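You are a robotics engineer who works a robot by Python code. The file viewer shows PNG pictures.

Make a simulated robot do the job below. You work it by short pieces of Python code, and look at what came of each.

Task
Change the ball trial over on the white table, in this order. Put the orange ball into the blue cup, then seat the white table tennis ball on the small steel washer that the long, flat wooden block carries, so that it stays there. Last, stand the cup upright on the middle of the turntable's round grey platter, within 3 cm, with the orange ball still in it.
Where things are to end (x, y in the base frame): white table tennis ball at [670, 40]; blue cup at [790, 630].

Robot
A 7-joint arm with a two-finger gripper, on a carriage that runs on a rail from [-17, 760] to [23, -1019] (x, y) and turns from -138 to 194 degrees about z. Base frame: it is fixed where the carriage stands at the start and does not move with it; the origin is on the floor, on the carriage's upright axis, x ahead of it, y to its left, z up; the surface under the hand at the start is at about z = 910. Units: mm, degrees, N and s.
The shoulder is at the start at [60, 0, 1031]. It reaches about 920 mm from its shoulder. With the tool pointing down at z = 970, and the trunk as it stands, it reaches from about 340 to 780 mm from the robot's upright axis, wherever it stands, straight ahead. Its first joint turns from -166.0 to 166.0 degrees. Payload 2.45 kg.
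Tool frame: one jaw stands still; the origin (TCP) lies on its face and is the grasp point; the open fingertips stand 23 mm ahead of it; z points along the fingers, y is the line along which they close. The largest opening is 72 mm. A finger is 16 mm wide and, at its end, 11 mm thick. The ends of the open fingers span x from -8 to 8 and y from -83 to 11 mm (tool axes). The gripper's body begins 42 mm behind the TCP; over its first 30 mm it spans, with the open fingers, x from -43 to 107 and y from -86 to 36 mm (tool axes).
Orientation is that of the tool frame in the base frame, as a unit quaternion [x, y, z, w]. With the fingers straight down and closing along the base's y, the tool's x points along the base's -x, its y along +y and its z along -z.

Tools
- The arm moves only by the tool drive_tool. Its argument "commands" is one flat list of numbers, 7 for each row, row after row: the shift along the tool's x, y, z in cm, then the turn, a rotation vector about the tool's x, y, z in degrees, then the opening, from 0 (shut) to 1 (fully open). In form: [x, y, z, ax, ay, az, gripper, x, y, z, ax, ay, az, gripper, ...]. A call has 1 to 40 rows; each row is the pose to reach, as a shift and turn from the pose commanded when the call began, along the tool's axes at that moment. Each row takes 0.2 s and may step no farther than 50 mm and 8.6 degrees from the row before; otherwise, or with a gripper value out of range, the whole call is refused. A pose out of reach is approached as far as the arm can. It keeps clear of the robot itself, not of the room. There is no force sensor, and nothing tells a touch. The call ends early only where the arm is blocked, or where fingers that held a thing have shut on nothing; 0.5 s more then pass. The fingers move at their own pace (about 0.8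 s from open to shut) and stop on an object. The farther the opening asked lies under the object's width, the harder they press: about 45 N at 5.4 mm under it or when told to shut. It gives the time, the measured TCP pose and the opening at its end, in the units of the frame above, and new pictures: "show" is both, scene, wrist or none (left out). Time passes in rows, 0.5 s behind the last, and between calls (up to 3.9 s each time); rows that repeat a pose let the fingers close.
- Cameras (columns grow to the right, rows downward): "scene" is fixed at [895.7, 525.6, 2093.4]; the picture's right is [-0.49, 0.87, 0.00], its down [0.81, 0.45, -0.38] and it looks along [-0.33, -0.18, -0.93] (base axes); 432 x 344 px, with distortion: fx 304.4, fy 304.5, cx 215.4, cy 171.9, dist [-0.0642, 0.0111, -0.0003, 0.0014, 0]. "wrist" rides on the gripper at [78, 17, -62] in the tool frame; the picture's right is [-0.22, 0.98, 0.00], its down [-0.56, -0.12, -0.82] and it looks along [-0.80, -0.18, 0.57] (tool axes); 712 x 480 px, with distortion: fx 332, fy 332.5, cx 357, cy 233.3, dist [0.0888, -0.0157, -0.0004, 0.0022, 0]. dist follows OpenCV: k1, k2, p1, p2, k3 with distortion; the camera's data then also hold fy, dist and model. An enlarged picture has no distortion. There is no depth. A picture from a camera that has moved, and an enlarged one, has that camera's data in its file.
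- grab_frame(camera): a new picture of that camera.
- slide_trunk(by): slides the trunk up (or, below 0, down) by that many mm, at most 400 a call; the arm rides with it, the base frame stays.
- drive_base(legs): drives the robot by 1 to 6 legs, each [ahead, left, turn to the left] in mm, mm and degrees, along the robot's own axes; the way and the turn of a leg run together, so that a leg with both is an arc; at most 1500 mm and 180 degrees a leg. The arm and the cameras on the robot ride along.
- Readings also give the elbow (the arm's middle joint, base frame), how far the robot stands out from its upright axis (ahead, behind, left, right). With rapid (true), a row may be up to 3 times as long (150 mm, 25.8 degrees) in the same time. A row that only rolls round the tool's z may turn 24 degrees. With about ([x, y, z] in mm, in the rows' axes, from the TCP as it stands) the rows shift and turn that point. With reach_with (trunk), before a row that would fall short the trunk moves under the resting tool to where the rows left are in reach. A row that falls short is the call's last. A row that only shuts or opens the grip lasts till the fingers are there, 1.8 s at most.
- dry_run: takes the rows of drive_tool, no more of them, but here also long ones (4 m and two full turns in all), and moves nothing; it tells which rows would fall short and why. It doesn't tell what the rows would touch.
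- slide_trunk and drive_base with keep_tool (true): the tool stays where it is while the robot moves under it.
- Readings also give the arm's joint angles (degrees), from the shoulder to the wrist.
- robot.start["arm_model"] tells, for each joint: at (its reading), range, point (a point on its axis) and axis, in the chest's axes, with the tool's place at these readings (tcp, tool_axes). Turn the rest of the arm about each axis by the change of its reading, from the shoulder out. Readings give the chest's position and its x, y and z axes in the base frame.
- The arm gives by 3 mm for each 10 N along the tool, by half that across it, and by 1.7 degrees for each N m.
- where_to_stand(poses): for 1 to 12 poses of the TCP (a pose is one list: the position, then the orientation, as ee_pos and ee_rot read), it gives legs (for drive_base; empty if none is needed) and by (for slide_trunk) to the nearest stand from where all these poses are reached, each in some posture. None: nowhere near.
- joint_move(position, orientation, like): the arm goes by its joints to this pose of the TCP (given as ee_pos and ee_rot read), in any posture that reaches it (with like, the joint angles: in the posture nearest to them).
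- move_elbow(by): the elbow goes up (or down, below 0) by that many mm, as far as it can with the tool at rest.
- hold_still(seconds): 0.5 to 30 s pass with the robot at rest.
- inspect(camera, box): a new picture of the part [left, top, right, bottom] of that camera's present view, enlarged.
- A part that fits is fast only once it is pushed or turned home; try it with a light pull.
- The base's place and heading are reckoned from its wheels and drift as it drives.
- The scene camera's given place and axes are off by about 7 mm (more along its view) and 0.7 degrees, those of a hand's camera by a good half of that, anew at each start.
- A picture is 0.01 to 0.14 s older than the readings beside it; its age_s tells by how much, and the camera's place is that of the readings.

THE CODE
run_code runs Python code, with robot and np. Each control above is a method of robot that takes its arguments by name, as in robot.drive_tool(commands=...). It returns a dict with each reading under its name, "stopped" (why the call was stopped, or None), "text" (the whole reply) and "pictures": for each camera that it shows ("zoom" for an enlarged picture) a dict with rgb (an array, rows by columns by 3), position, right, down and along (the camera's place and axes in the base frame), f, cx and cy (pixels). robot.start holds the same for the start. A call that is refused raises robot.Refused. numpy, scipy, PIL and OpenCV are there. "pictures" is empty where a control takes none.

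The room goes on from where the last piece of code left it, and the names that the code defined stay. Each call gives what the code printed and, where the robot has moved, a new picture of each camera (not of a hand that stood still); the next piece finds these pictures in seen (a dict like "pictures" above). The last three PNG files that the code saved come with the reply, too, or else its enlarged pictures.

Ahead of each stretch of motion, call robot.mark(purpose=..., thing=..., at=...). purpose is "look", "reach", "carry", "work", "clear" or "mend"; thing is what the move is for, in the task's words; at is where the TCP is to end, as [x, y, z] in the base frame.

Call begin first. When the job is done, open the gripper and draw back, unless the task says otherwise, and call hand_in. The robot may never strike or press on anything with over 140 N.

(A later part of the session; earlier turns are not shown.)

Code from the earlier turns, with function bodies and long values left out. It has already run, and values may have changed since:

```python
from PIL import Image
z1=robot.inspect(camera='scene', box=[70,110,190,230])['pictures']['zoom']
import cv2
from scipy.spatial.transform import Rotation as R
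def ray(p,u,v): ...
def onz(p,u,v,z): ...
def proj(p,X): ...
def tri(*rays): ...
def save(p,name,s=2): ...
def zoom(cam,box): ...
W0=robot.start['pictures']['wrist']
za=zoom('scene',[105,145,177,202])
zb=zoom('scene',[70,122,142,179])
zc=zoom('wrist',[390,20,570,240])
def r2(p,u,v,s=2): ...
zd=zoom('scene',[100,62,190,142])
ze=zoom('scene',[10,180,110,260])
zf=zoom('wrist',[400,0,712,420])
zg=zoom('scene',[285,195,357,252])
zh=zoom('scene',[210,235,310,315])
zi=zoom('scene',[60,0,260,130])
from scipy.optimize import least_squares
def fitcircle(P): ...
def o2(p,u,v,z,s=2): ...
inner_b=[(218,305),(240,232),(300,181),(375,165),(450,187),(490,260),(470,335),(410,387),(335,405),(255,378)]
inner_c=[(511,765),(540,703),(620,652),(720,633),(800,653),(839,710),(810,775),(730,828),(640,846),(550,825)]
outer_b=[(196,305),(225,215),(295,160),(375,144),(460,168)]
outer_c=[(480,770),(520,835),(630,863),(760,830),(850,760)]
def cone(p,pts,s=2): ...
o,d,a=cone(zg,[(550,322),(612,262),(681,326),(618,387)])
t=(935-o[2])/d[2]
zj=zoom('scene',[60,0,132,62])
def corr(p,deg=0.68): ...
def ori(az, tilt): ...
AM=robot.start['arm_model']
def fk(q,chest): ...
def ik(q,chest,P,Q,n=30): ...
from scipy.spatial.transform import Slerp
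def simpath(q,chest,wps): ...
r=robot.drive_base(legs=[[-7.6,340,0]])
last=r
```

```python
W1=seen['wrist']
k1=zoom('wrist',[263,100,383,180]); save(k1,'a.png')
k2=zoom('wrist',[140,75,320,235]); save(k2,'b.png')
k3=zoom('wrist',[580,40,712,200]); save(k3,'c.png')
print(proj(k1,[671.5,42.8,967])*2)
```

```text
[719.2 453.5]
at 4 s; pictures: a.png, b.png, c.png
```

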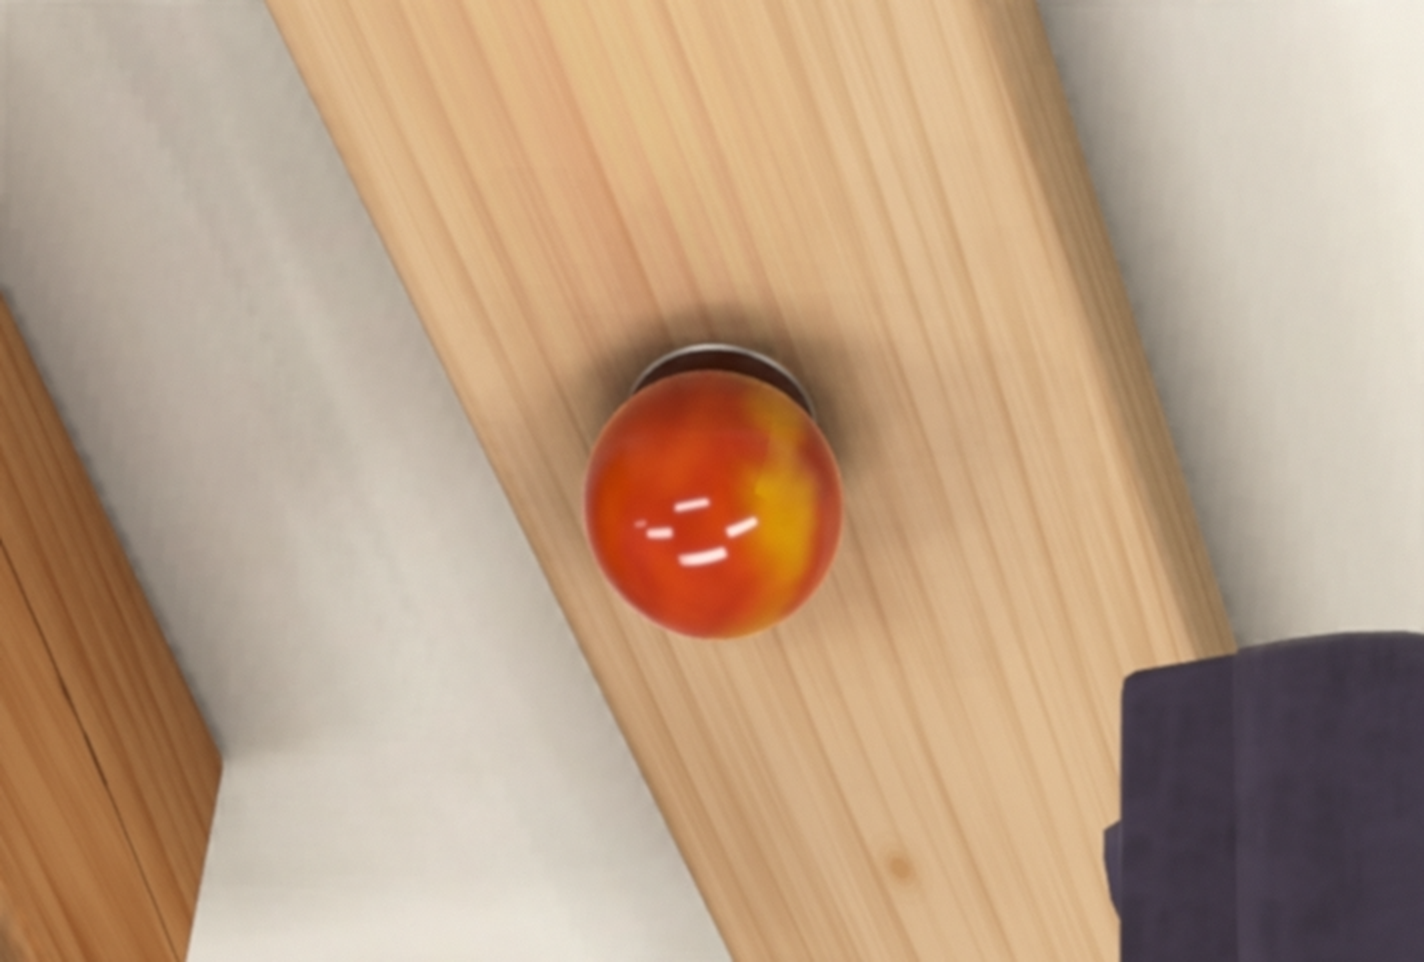

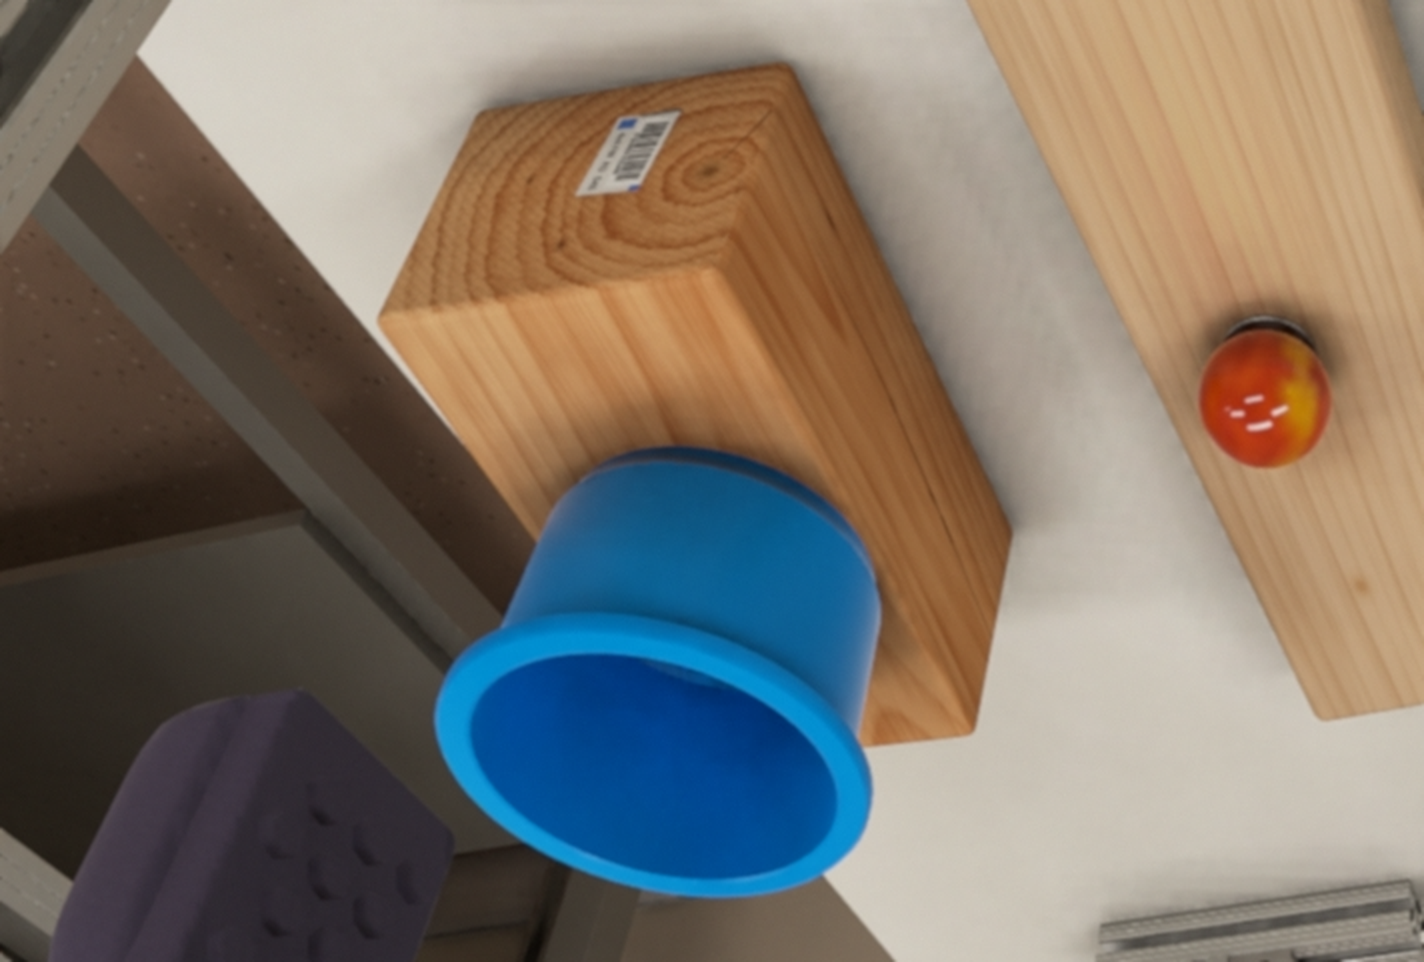

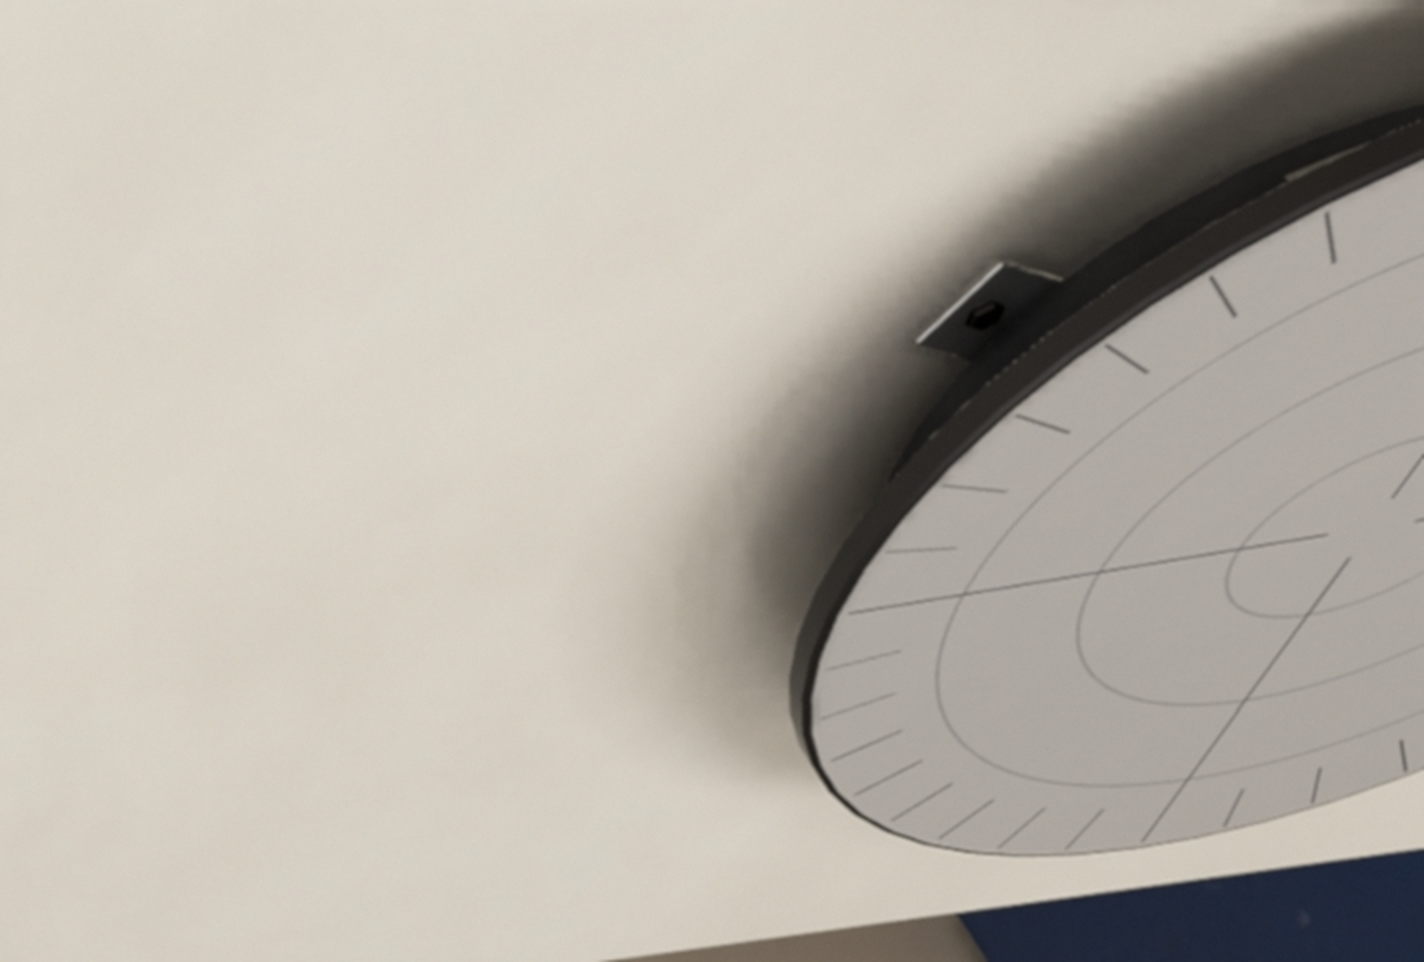

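```python
from scipy.ndimage import map_coordinates, gaussian_filter
def ball_edge(p,u,v,rad,s=2,chan=None,w=0.15,skip=None,dbg=None):
    # refine a sphere outline; u,v,rad in s-times picture
    im=gaussian_filter(p['rgb'].astype(float),(1,1,0)); u,v,rad=u/s,v/s,rad/s
    pts=[]
    for a in np.radians(np.arange(0,360,4)):
        if skip and any(lo<=np.degrees(a)<=hi for lo,hi in skip): continue
        rr=np.arange(rad*(1-w),rad*(1+w),0.25); x=u+rr*np.cos(a);y=v+rr*np.sin(a)
        prof=np.array([map_coordinates(im[...,c],[y,x],order=1) for c in range(3)])
        g=np.linalg.norm(np.gradient(prof,axis=1),axis=0); i=np.argmax(gaussian_filter(g,2)); pts.append((x[i],y[i]))
    pts=np.array(pts);D=np.array([ray(p,*q)[1] for q in pts]); rng=np.random.default_rng(0);best=None
    for _ in range(500):
        idx=rng.choice(len(D),3,replace=False)
        try:a=np.linalg.solve(D[idx],np.ones(3))
        except: continue
        n=np.linalg.norm(a); e=np.abs(np.arccos(np.clip(D@a/n,-1,1))-np.arccos(1/n))*p['f']; m=e<1.0
        if best is None or m.sum()>best.sum():best=m
    a=np.linalg.lstsq(D[best],np.ones(best.sum()),rcond=None)[0];n=np.linalg.norm(a)
    if dbg:
        I=cv2.resize(p['rgb'],None,fx=2,fy=2)
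        for q,m in zip(pts,best): cv2.circle(I,(int(q[0]*2+.5),int(q[1]*2+.5)),2,(0,255,0) if m else (255,0,0),-1)
        Image.fromarray(I).save(dbg)
    print('inliers',best.sum(),len(best))
    return np.array(p['position']),a/n,np.arccos(1/n)
ob1=ball_edge(k1,714,504,132); obs=ball_edge(corr(za),391,352,54)
X,e=tri(ob1[:2],obs[:2]); print(X,e,[2*np.linalg.norm(X-o[0])*np.sin(o[2]) for o in (ob1,obs)])
print(ob1[0]+ob1[1]*17.5/np.sin(ob1[2]))
print(tri(r2(k2,380,318),r2(zc,462,328)),tri(r2(k2,380,318),r2(corr(zb),492,133)))
print(tri(r2(k2,714,268),r2(zc,810,278)),tri(r2(k2,714,268),r2(corr(zb),684,246)))
print(tri(r2(k2,790,63),r2(zc,740,108)),tri(r2(k2,790,63),r2(corr(zb),746,358)))
print('label',tri(r2(k2,627,124),r2(zc,611,161)), tri(r2(k2,562,243),r2(zc,622,260)))
print('tt',tri(r2(k3,1372,527),r2(corr(zh),409,353)),tri(r2(k3,850,612),r2(corr(zh),165,220)),tri(r2(k3,1144,840),r2(corr(zh),290,619)))
inner_k=[(471,725),(500,675),(600,653),(700,674),(790,725),(836,795),(810,852),(725,878),(620,860),(520,802)]
for z in (1065,1070,1075,1080): print(z,fitcircle([o2(k2,*q,z) for q in inner_k]),fitcircle([o2(zc,*q,z) for q in inner_c])[0],fitcircle([o2(corr(zb),*q,z) for q in inner_b])[0])
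zj2=zoom('scene',[150,30,222,92]); save(zj2,'a.png')
Rl=R.from_quat(last['ee_rot']);Pl=np.array(last['ee_pos'])
print(proj(corr(zj2),Pl+Rl.apply([0,5,23]))*2,proj(corr(zj2),Pl+Rl.apply([0,-77,23]))*2)
```

```text
inliers 67 90
inliers 84 90
[673.3  43.8 974.1] [2.039709537641285, 2.0397095376412473] [np.float64(34.398983784711476), np.float64(34.57895151865123)]
[679.3  39.7 967.5]
(array([ 587.4, -149.8,  996. ]), [1.430270143343505, 1.4302701433435474]) (array([ 582.5, -141.4, 1006.5]), [0.5646220369371939, 0.5646220369371108])
(array([590.3, -63.9, 998.4]), [1.0493950834350716, 1.049395083435024]) (array([ 585.9,  -58. , 1006.9]), [1.1004935237413096, 1.1004935237412763])
(array([591. , -63.2, 913.7]), [1.4533423514124648, 1.4533423514125425]) (array([588. , -57.9, 921.8]), [1.6529902823468186, 1.6529902823466625])
label (array([ 587.5, -101.9,  932.8]), [1.4676848667423512, 1.4676848667422822]) (array([ 587.7, -106.6,  979.6]), [1.3471790623954125, 1.34717906239546])
tt (array([785.9, 631.5, 967.5]), [2.806532438863571, 2.8065324388636097]) (array([788.6, 516.1, 967.3]), [2.8978386883732807, 2.897838688373563]) (array([900.8, 634.9, 967.8]), [2.5193115387917917, 2.519311538791853])
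1065 (array([ 683.9, -115.4,   43.2]), np.float64(1.859385286332504)) [ 683.  -105.5   44. ] [ 665.7 -110.7   43.5]
1070 (array([ 678.7, -111.1,   42.5]), np.float64(1.8314077736166183)) [ 677.  -106.7   43.2] [ 666.8 -107.6   43.3]
1075 (array([ 673.5, -106.8,   41.9]), np.float64(1.8034302650169778)) [ 671.  -107.8   42.4] [ 667.9 -104.5   43.1]
1080 (array([ 668.4, -102.5,   41.2]), np.float64(1.7754527546820142)) [ 665.1 -109.    41.6] [ 669.  -101.4   42.9]
[457.  611.9] [217.6 500.3]
at 4 s; pictures: a.png
```

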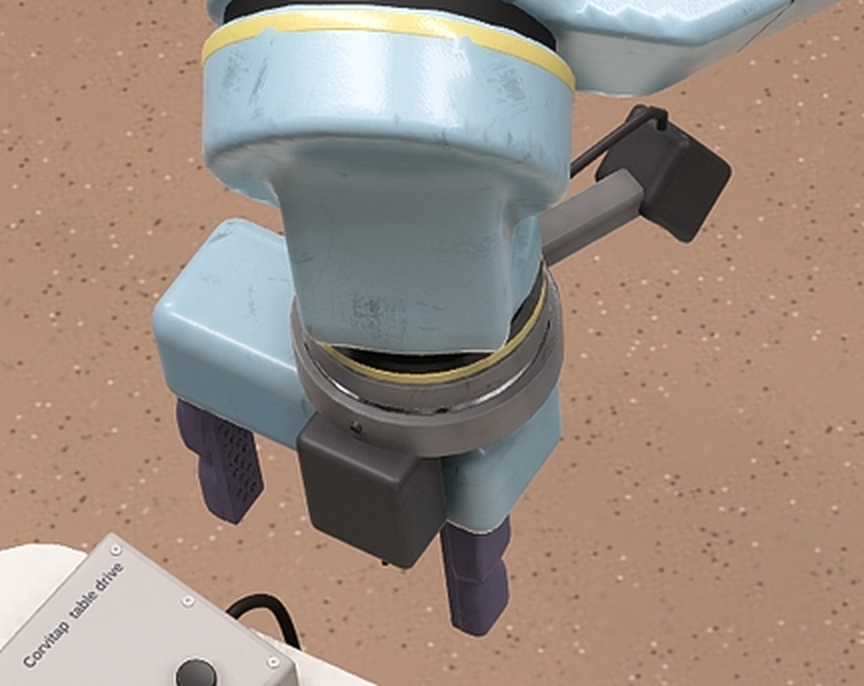

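```python
f1=zoom('wrist',[320,135,440,255]); f2=zoom('wrist',[95,175,215,295]); 
def T(v): return Pl+Rl.apply(v)
def overlay(p,pts,name,s=2):
    I=np.array(Image.fromarray(p['rgb']).resize((p['rgb'].shape[1]*s,p['rgb'].shape[0]*s),Image.LANCZOS))
    for X in pts:
        q=(proj(p,X)+.5)*s-.5; print(np.round(q,1),end=' '); cv2.drawMarker(I,(int(round(q[0])),int(round(q[1]))),(0,255,0),cv2.MARKER_CROSS,14,1)
    print();Image.fromarray(I).save(name)
def bright(p,g=0.6):
    q=dict(p);q['rgb']=(255*(p['rgb']/255.)**g).astype(np.uint8);return q
overlay(bright(f1),[T(v) for v in ([8,0,23],[-8,0,23],[8,11,23],[-8,11,23],[8,0,0],[-8,0,0])],'a.png')
overlay(bright(f2),[T(v) for v in ([8,-72,23],[-8,-72,23],[8,-83,23],[-8,-83,23],[8,-72,0],[-8,-72,0])],'b.png')
np.set_printoptions(precision=3)
print(Rl.inv().apply(f1['position']-Pl),[Rl.inv().apply(f1[k]) for k in ('right','down','along')])
np.set_printoptions(precision=1)
```

```text
[510.9  75.3] [591.1 353.3] [786.2  26.9] [837.7 314.8] [507.5 516.4] [598.1 775.8] 
[700.6  28.6] [927.5 254.7] [487.1  66.1] [731.1 285.3] [500.  454.4] [773.7 659.7] 
[ 77.204  16.264 -61.3  ] [array([-0.218,  0.976,  0.001]), array([-0.56 , -0.124, -0.819]), array([-0.799, -0.179,  0.574])]
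at 4 s; pictures: a.png, b.png
```

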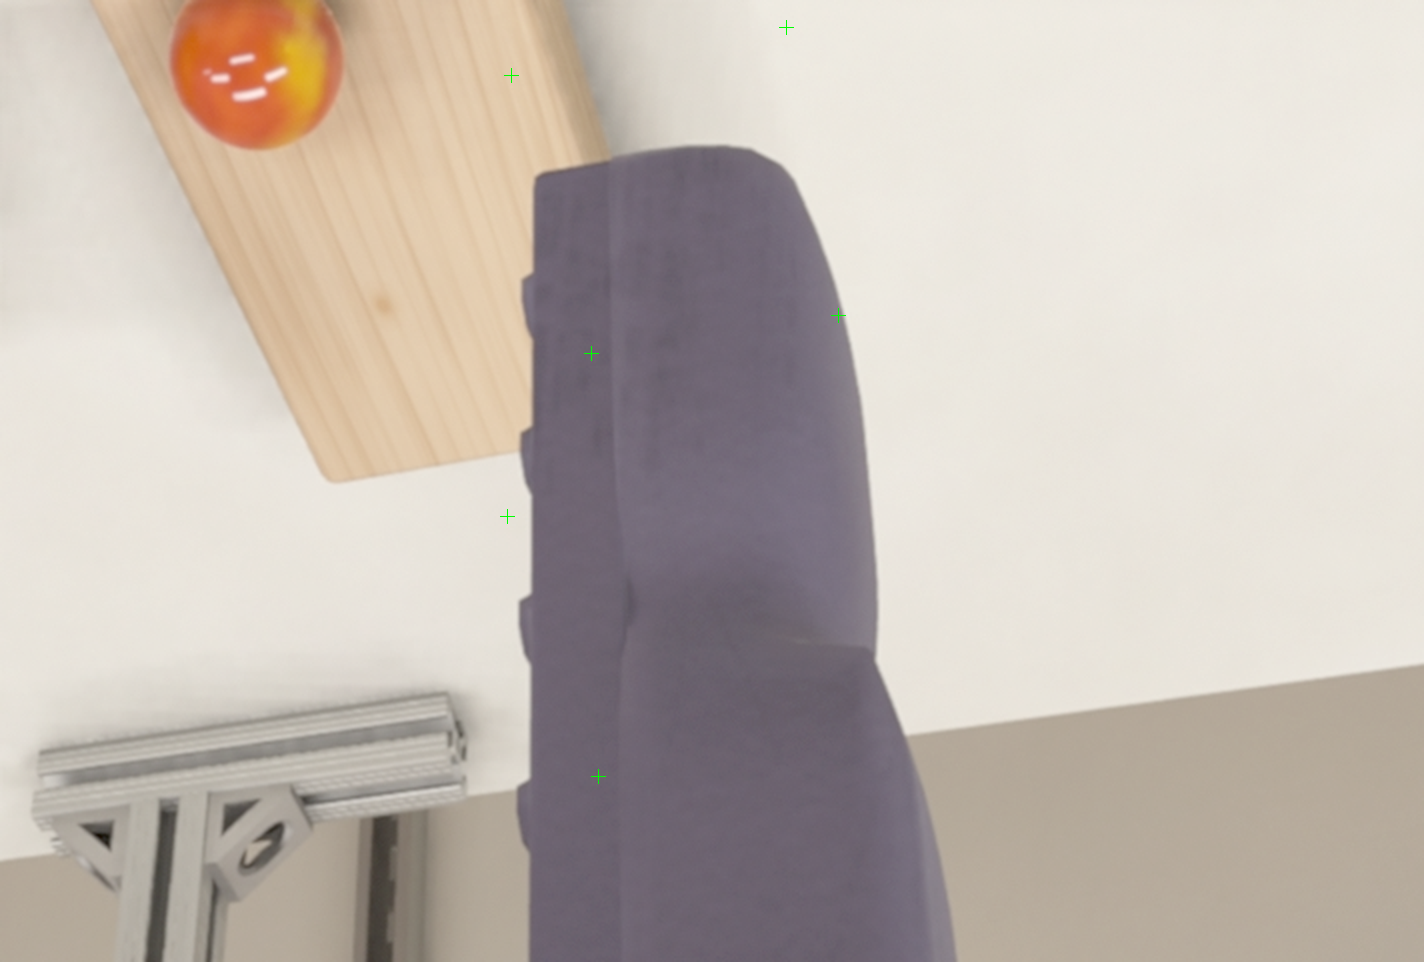

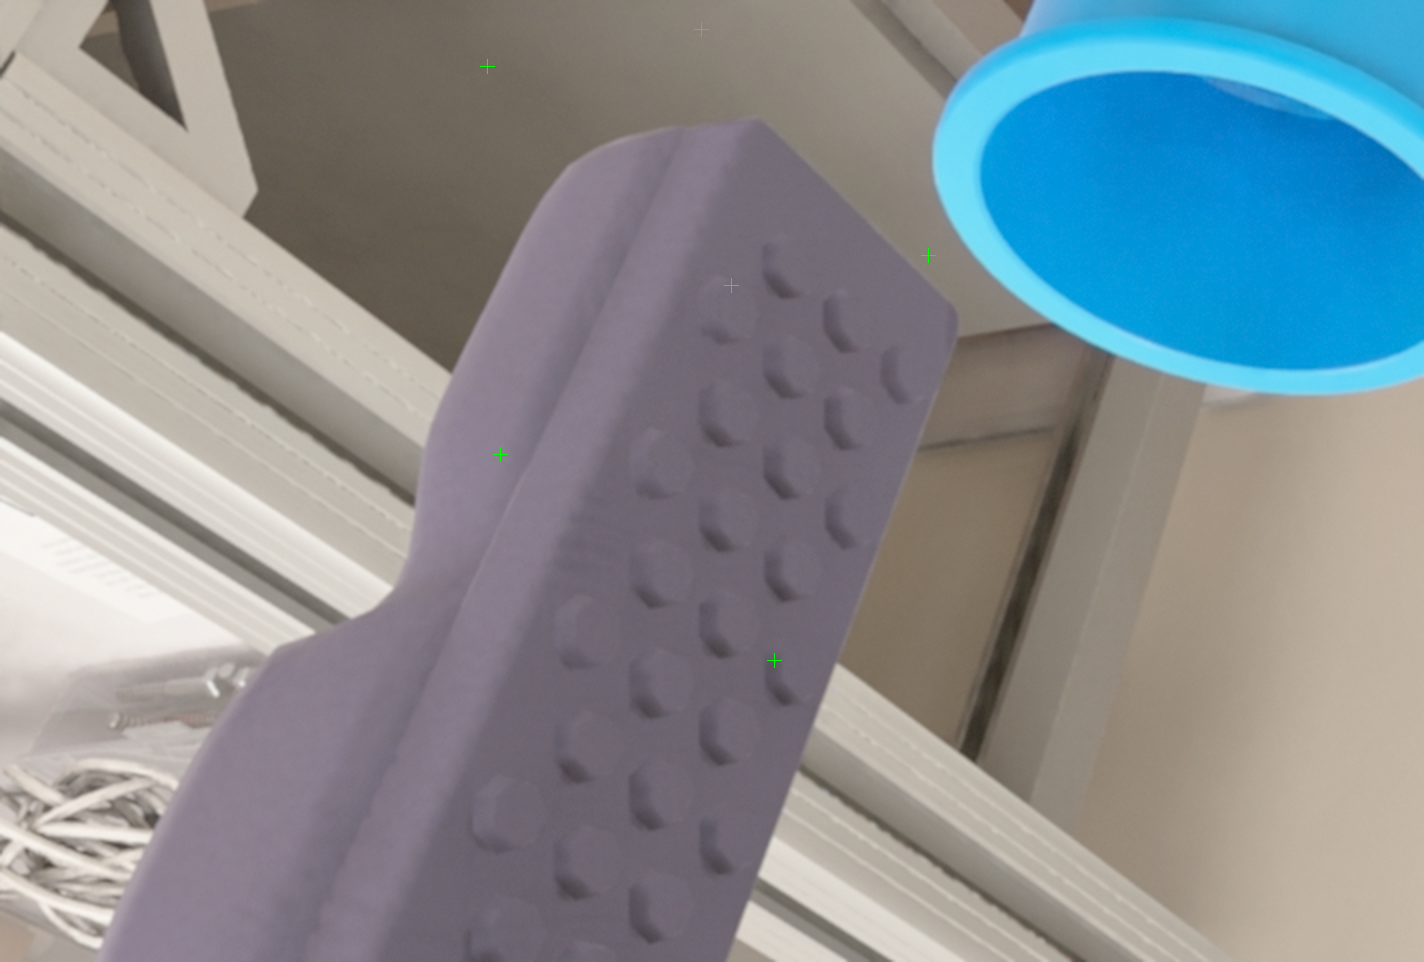

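```python
from scipy.interpolate import PchipInterpolator
cmd={'P':np.array(last['ee_pos']),'R':R.from_quat(last['ee_rot']),'g':72.0}
def plan(wps,v=42,w=7.0,ramp=3,vend=None):
    # wps: list of (P,Rot,opening mm); smooth path through them from the commanded pose
    Ps=np.array([cmd['P']]+[np.array(a[0],float) for a in wps]); Rs=[cmd['R']]+[a[1] for a in wps]; gs=[cmd['g']]+[a[2] for a in wps]
    rv=np.array([(cmd['R'].inv()*r_).as_rotvec() for r_ in Rs])
    d=[max(np.linalg.norm(Ps[i+1]-Ps[i])/v,np.degrees((Rs[i].inv()*Rs[i+1]).magnitude())/w,1e-3) for i in range(len(wps))]
    s=np.r_[0,np.cumsum(d)]
    F=PchipInterpolator(s,np.c_[Ps,rv,gs]); ss=np.linspace(0,s[-1],600); Y=F(ss)
    RR=R.from_rotvec(Y[:,3:6]); dl=np.maximum(np.linalg.norm(np.diff(Y[:,:3],axis=0),axis=1)/v,np.degrees((RR[:-1].inv()*RR[1:]).magnitude())/w)
    L=np.r_[0,np.cumsum(dl+1e-9)]
    n=1
    while True:
        st=np.array([min(1,(i+.7)/ramp,(n-i-.4)/ramp) for i in range(n)])
        if st.sum()>=L[-1]:break
        n+=1
    Y=F(np.interp(np.cumsum(st)/st.sum()*L[-1],L,ss))
    return [(y[:3],cmd['R']*R.from_rotvec(y[3:6]),y[6]) for y in Y]
def rows(poses):
    out=[]
    for P,Q,g in poses: out+= [*(cmd['R'].inv().apply(np.array(P)-cmd['P'])/10),*np.degrees((cmd['R'].inv()*Q).as_rotvec()),float(np.clip(g/72,0,1))]
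    return [float(x) for x in out]
def go(poses):
    global last
    r=robot.drive_tool(commands=rows(poses)); last=r
    P,Q,g=poses[-1]; cmd.update(P=np.array(P,float),R=Q,g=g)
    print('rows',len(poses),'stopped',r['stopped'],'pos',r['ee_pos'],'err',np.array(r['ee_pos'])-cmd['P'],'rot err',np.degrees((R.from_quat(r['ee_rot'])*Q.inv()).as_rotvec()),'grip',r['gripper_width'],'q',r['joint angles'],'elbow',r['elbow'],'chest',r['chest position'])
    if r['stopped']: print(r['text'])
    return r
def dry(poses): print(robot.dry_run(commands=rows(poses))['text'])
Qg=ori(135,15); OB=np.array([677,41,969.])
pre=OB+Qg.apply([0,17.5+7,-12-60])
p=plan([(pre+Qg.apply([0,0,-70])+[-15,5,0],Qg,56),(pre,Qg,56)]); dry(p)
robot.mark(purpose='reach',thing='orange ball',at=[float(x) for x in OB+Qg.apply([0,17.5,-12])])
go(p)
```

```text
every row is in reach
rows 14 stopped None pos [678.4, 72.7, 1037.8] err [-2.7  1.2 -0.7] rot err [0.3 0.1 0.2] grip 55.2 q [15.5, 49.5, -13.5, 66.6, -9.8, 59.6, 2.9] elbow [371.7, 243.9, 1313.9] chest [-7.2, 341.6, 1080.8]
at 7 s; pictures: scene, wrist
```

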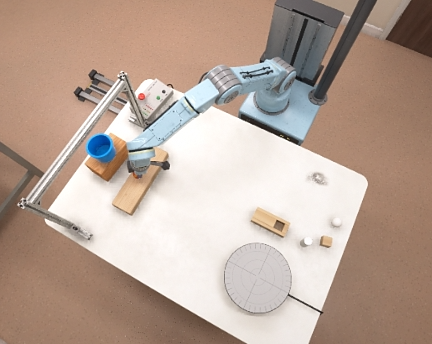

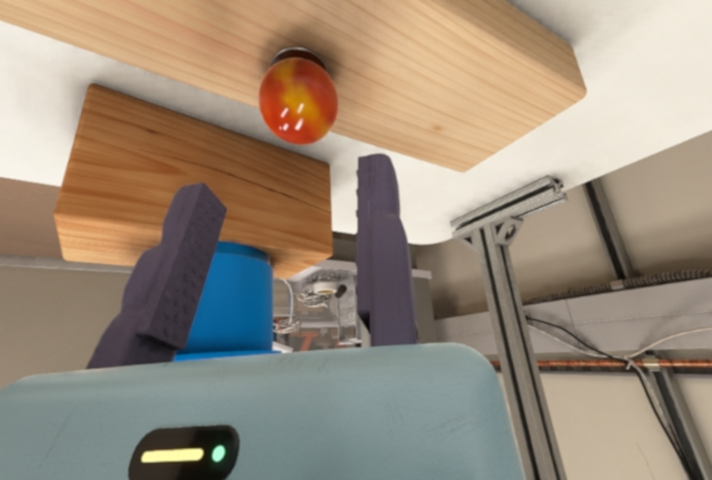

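```python
g=robot.grab_frame(camera='wrist'); print(g['text']); W2=g['pictures']['wrist']
m1=zoom('wrist',[210,35,390,155]); save(m1,'a.png')
m2=zoom('wrist',[40,70,360,300]); save(m2,'b.png')
m3=zoom('wrist',[400,60,610,250]); save(m3,'c.png')
print(proj(m1,OB)*2)
```

```text
taken
[763.9 463.7]
at 7 s; pictures: a.png, b.png, c.png
```

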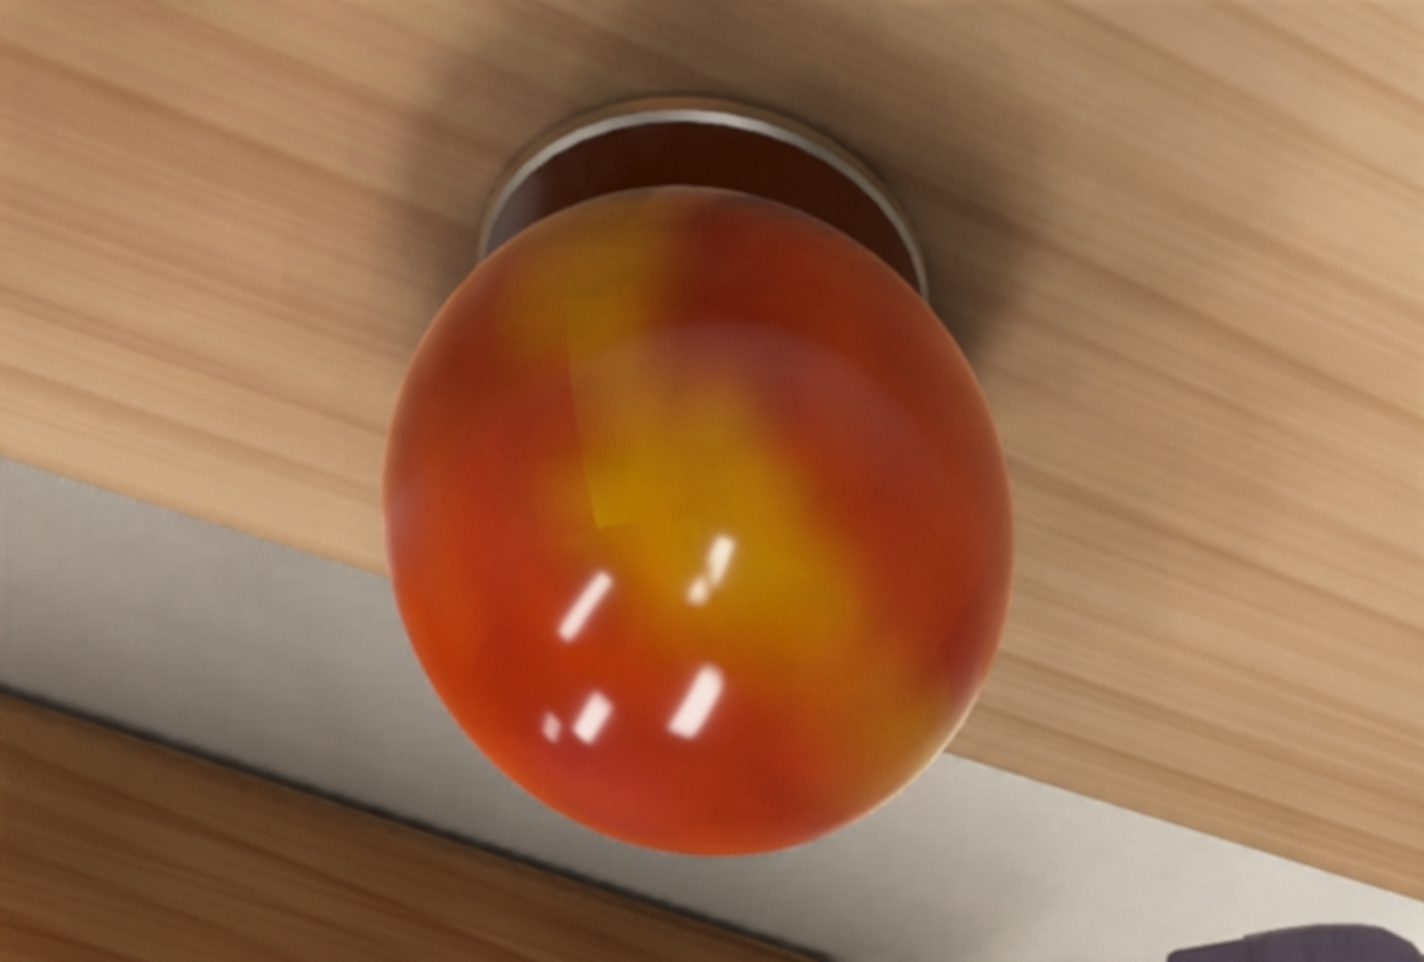

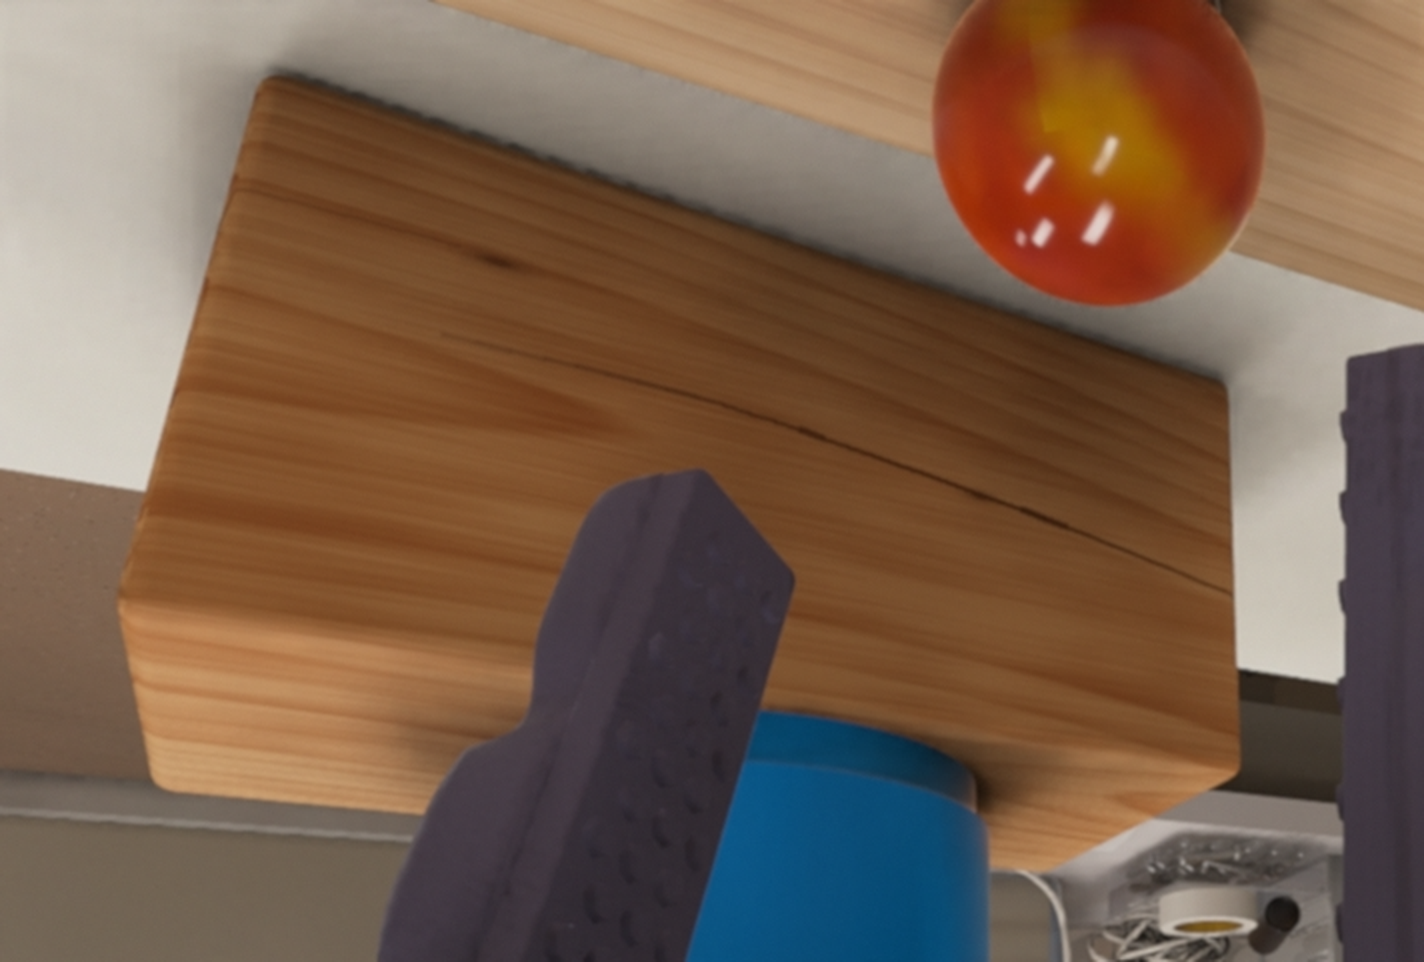

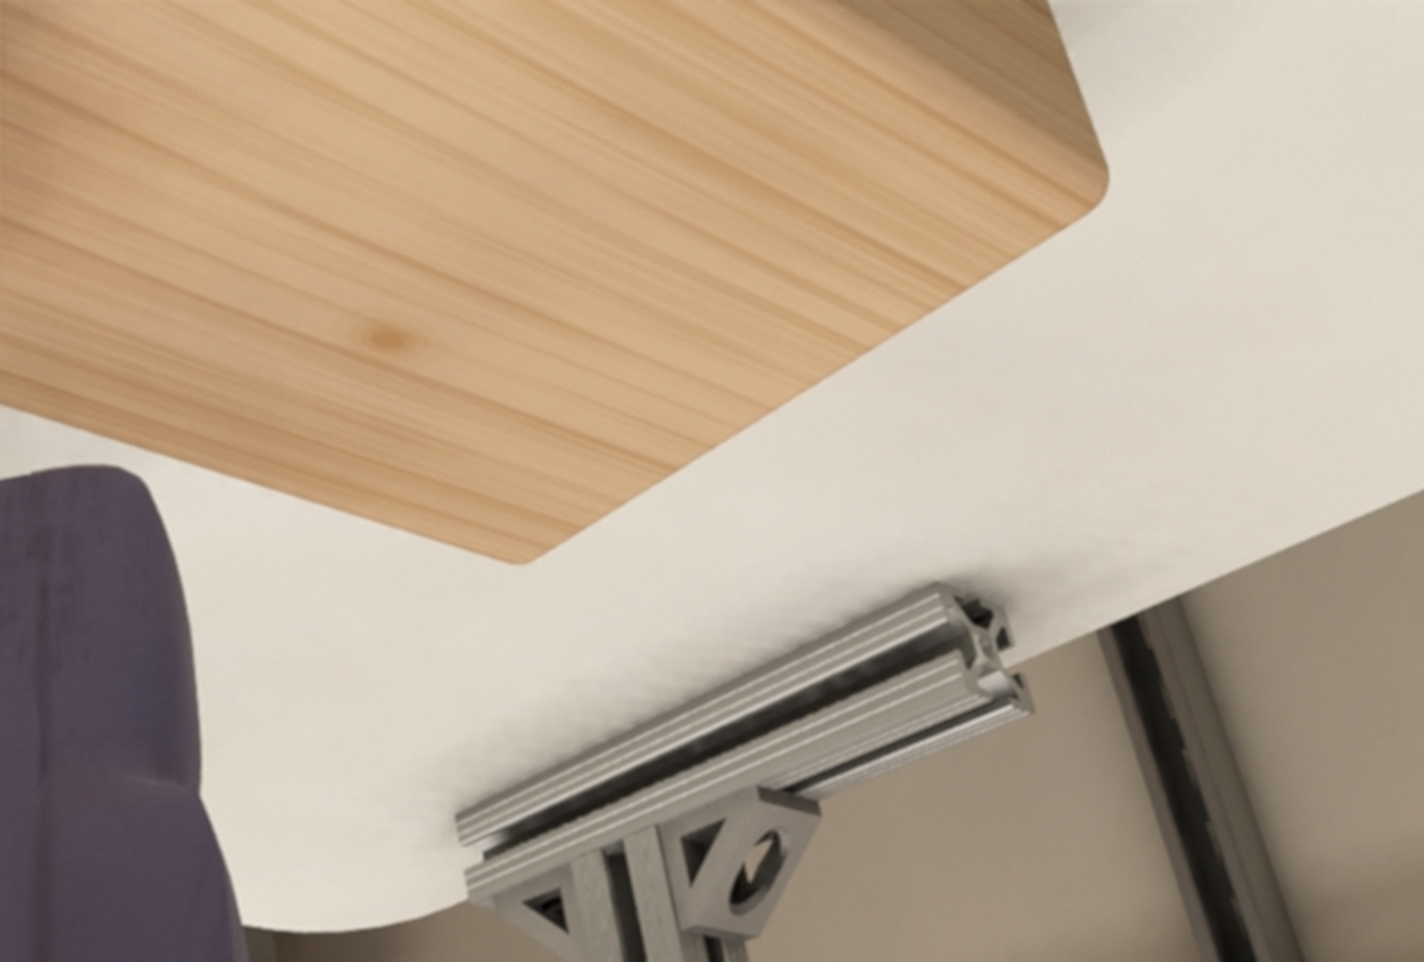

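```python
ob2=ball_edge(m1,699,520,325,w=0.1)
def camR(p):
    M=np.c_[p['right'],p['down'],p['along']]; return R.from_matrix(M)
OBS=[];SIZES=[]
def add(name,view,p,u,v=None,sig=0.7):
    d=r2(p,u,v)[1] if v is not None else u[1]
    OBS.append((name,view,np.array(p['position'],float),camR(p),camR(p).inv().apply(d),sig))
    if v is None: SIZES.append((len(OBS)-1,u[2]))
add('ob','w1',k1,ob1,sig=.3);add('ob','w2',m1,ob2,sig=.2);add('ob','s',za,ball_edge(za,391,352,54),sig=.4)
add('knot','w1',k1,901,866,.4);add('knot','w2',m3,385,338,.4);add('knot','s',za,254,594,.5)
add('lbc','w0',zc,918,715);add('lbc','w1',k2,1320,720);add('lbc','w2',m3,521,565)
add('A','w0',zc,462,326,1.2);add('A','w1',k2,380,318,1);add('A','w2',m2,158,788,1);add('A','s',zb,492,133,1)
add('B','w0',zc,810,276,1);add('B','w1',k2,714,268,1);add('B','w2',m2,121,602,1);add('B','s',zb,684,246,1)
add('C','w0',zc,739,109,1);add('C','w1',k2,788,64,1.2);add('C','w2',m2,264,79,1);add('C','s',zb,746,358,1)
add('D','w1',k2,1011,533,1);add('D','w2',m2,1225,383,1);add('D','s',za,36,440,1)
add('E','w1',k2,973,734,1);add('E','w2',m2,1239,772,1);add('E','s',zb,375,628,1.2)
add('lab','w0',zc,611,161,.4);add('lab','w1',k2,627,124,.4)
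add('kn2','w0',zc,622,260,.4);add('kn2','w1',k2,562,243,.4)
add('kn3','w1',k2,829,218,.8);add('kn3','w2',m2,495,261,.5)
add('tt','w1',k3,1372,527,.7);add('tt','s',zh,409,353,.5)
add('tt1','w1',k3,850,612,.7);add('tt1','s',zh,165,220,.7)
add('tt2','w1',k3,1144,840,.7);add('tt2','s',zh,290,619,.7)
add('np','w0',zf,1232,418,1);add('np','s',zd,238,112,1.5)
add('foot','w1',f1,447,694,1);add('foot','w2',m3,940,582,1)
add('foot2','w1',f1,40,752,1);add('foot2','w2',m3,457,815,1);add('foot2','w0',zc,556,899,1);add('foot','w0',zc,837,859,1)
CM=np.array([78.0,16.9,-61.7]); CR=Rl.inv()*camR(f1)
FING=[([7,0,22.7],camR(f1).inv().apply(r2(f1,535,174)[1])),([7,-72,22.7],camR(f2).inv().apply(r2(f2,762,119)[1])),([-7,-72,22.7],camR(f2).inv().apply(r2(f2,960,313)[1]))]
DIAM={'ob':(35,1.0),'wb':(40,.1)}
def BA():
    global SOL,PTS
    names=sorted({o[0] for o in OBS});views=sorted({o[1] for o in OBS})
    X0=[tri(*[(o[2],o[3].apply(o[4])) for o in OBS if o[0]==n])[0] for n in names]
    dn=list(DIAM)
    def un(x):
        return x[:6],{v:x[6+6*i:12+6*i] for i,v in enumerate(views)},{n:x[6+6*len(views)+3*i:][:3] for i,n in enumerate(names)},dict(zip(dn,x[-len(dn):]))
    def res(x):
        m,V,P,Dm=un(x);out=[m[:3]/3,m[3:]/.35]; Rm=R.from_rotvec(np.radians(m[3:]));dist=[]
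        for v in views:
            sg=[6,6,9,.6,.6,.6] if v=='s' else [2,3,.8,.12,.12,.25] if v=='w0' else [.7,.7,.7,.12,.12,.12]
            out.append(V[v]/sg)
        for n,v,o,Rc,d,sg in OBS:
            if v!='s': o=o+Rc.apply(m[:3]);Rc=Rc*Rm
            o=o+V[v][:3];dd=R.from_rotvec(np.radians(V[v][3:])).apply(Rc.apply(d))
            out.append(np.cross(P[n]-o,dd)/sg);dist.append(np.linalg.norm(P[n]-o))
        for i,a in SIZES: out.append([(2*dist[i]*np.sin(a)-Dm[OBS[i][0]])/(0.05+dist[i]*0.0004)])
        for k in dn: out.append([(Dm[k]-DIAM[k][0])/DIAM[k][1]])
        for X,d in FING: out.append(np.cross(np.array(X)-CM-CR.apply(m[:3]),(CR*Rm).apply(d))/0.6)
        return np.concatenate(out)
    s=least_squares(res,np.r_[np.zeros(6+6*len(views)),np.ravel(X0),[DIAM[k][0] for k in dn]])
    SOL=un(s.x);PTS=SOL[2]
    np.set_printoptions(precision=2);print('cost',s.cost,'mount',SOL[0],SOL[3]);[print(v,SOL[1][v]) for v in views];np.set_printoptions(precision=1)
    print({n:PTS[n].round(1).tolist() for n in names})
def cal(p,view=None):
    q=dict(p);Rc=camR(p);o=np.array(p['position'],float)
    if view!='s': o=o+Rc.apply(SOL[0][:3]);Rc=Rc*R.from_rotvec(np.radians(SOL[0][3:]))
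    if view in SOL[1]: o=o+SOL[1][view][:3];Rc=R.from_rotvec(np.radians(SOL[1][view][3:]))*Rc
    M=Rc.as_matrix();q.update(position=o,right=M[:,0],down=M[:,1],along=M[:,2]);return q
BA()
def toolpose(p):
    Q=camR(p)*CR.inv(); return p['position']-Q.apply(CM),Q
Pt,Qt=toolpose(m1);print(Pt,last['ee_pos'],cmd['P'],np.degrees((Qt*Qg.inv()).as_rotvec()))
print('ball in tool',Qt.inv().apply(PTS['ob']-SOL[1]['w2'][:3]-Pt))
for z in (1068,1072,1076): print(z,fitcircle([o2(cal(k2,'w1'),*q,z) for q in inner_k])[0],fitcircle([o2(cal(zc,'w0'),*q,z) for q in inner_c])[0],fitcircle([o2(cal(zb,'s'),*q,z) for q in inner_b])[0])
```

```text
inliers 67 90
inliers 84 90
cost 6.670122878080991 mount [-0.46 -2.32 -1.37  0.06 -0.35  0.11] {'ob': np.float64(34.9789983057253), 'wb': np.float64(40.0)}
s [ 1.78 -3.52 -9.76  0.04 -0.51 -0.01]
w0 [ 1.19  0.03  0.03  0.   -0.   -0.03]
w1 [-0.22 -0.11  0.14 -0.04  0.02 -0.  ]
w2 [ 0.05  0.16 -0.1   0.01 -0.02 -0.02]
{'A': [582.2, -151.6, 997.7], 'B': [586.3, -66.7, 997.9], 'C': [587.3, -66.3, 913.9], 'D': [749.5, -74.9, 913.5], 'E': [750.1, -74.6, 998.2], 'foot': [957.2, 4.4, 912.7], 'foot2': [958.8, -125.0, 913.4], 'kn2': [583.5, -109.1, 979.9], 'kn3': [618.9, -67.3, 933.8], 'knot': [762.0, 38.6, 949.6], 'lab': [583.3, -104.4, 933.1], 'lbc': [819.6, 8.9, 948.5], 'np': [459.0, -91.6, 1258.6], 'ob': [673.4, 37.3, 968.4], 'tt': [785.1, 623.6, 966.1], 'tt1': [787.8, 509.2, 965.6], 'tt2': [899.4, 626.7, 966.1]}
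[ 679.2   71.8 1039.5] [678.4, 72.7, 1037.8] [ 681.1   71.5 1038.5] [ 0.3 -0.   0.1]
ball in tool [ -1.5 -28.9  73.7]
1068 [ 674.7 -114.9   42.7] [ 676.1 -109.1   43.2] [ 667.9 -113.7   43.2]
1072 [ 670.6 -111.4   42.2] [ 671.3 -110.    42.6] [ 668.8 -111.2   43.1]
1076 [ 666.5 -107.9   41.6] [ 666.5 -110.9   41.9] [ 669.7 -108.7   42.9]
at 7 s; pictures: none, as the robot has not moved
```

```python
OB=PTS['ob'].copy(); off=np.array([2.2,-0.7,0.0])
G=OB+Qg.apply([0,17.8,-13])+off
p=plan([(G+Qg.apply([0,5,-18]),Qg,52),(G+Qg.apply([0,2.5,-3]),Qg,47),(G,Qg,42)],v=22,ramp=2.5)
p+=[(G,Qg,36),(G,Qg,31),(G,Qg,31)]
go(p)
n1=zoom('wrist',[200,110,440,270]); save(n1,'a.png')
n2=zoom('scene',[70,100,200,205]); save(n2,'b.png')
```

```text
rows 8 stopped None pos [683.5, 51.3, 979.5] err [-2.3 -0.3 -1.4] rot err [0.  0.1 0. ] grip 34.0 q [17.6, 55.0, -12.5, 65.7, -7.6, 53.6, 3.5] elbow [387.5, 226.8, 1283.9] chest [-7.2, 341.7, 1080.7]
at 9 s; pictures: scene, wrist, a.png, b.png
```

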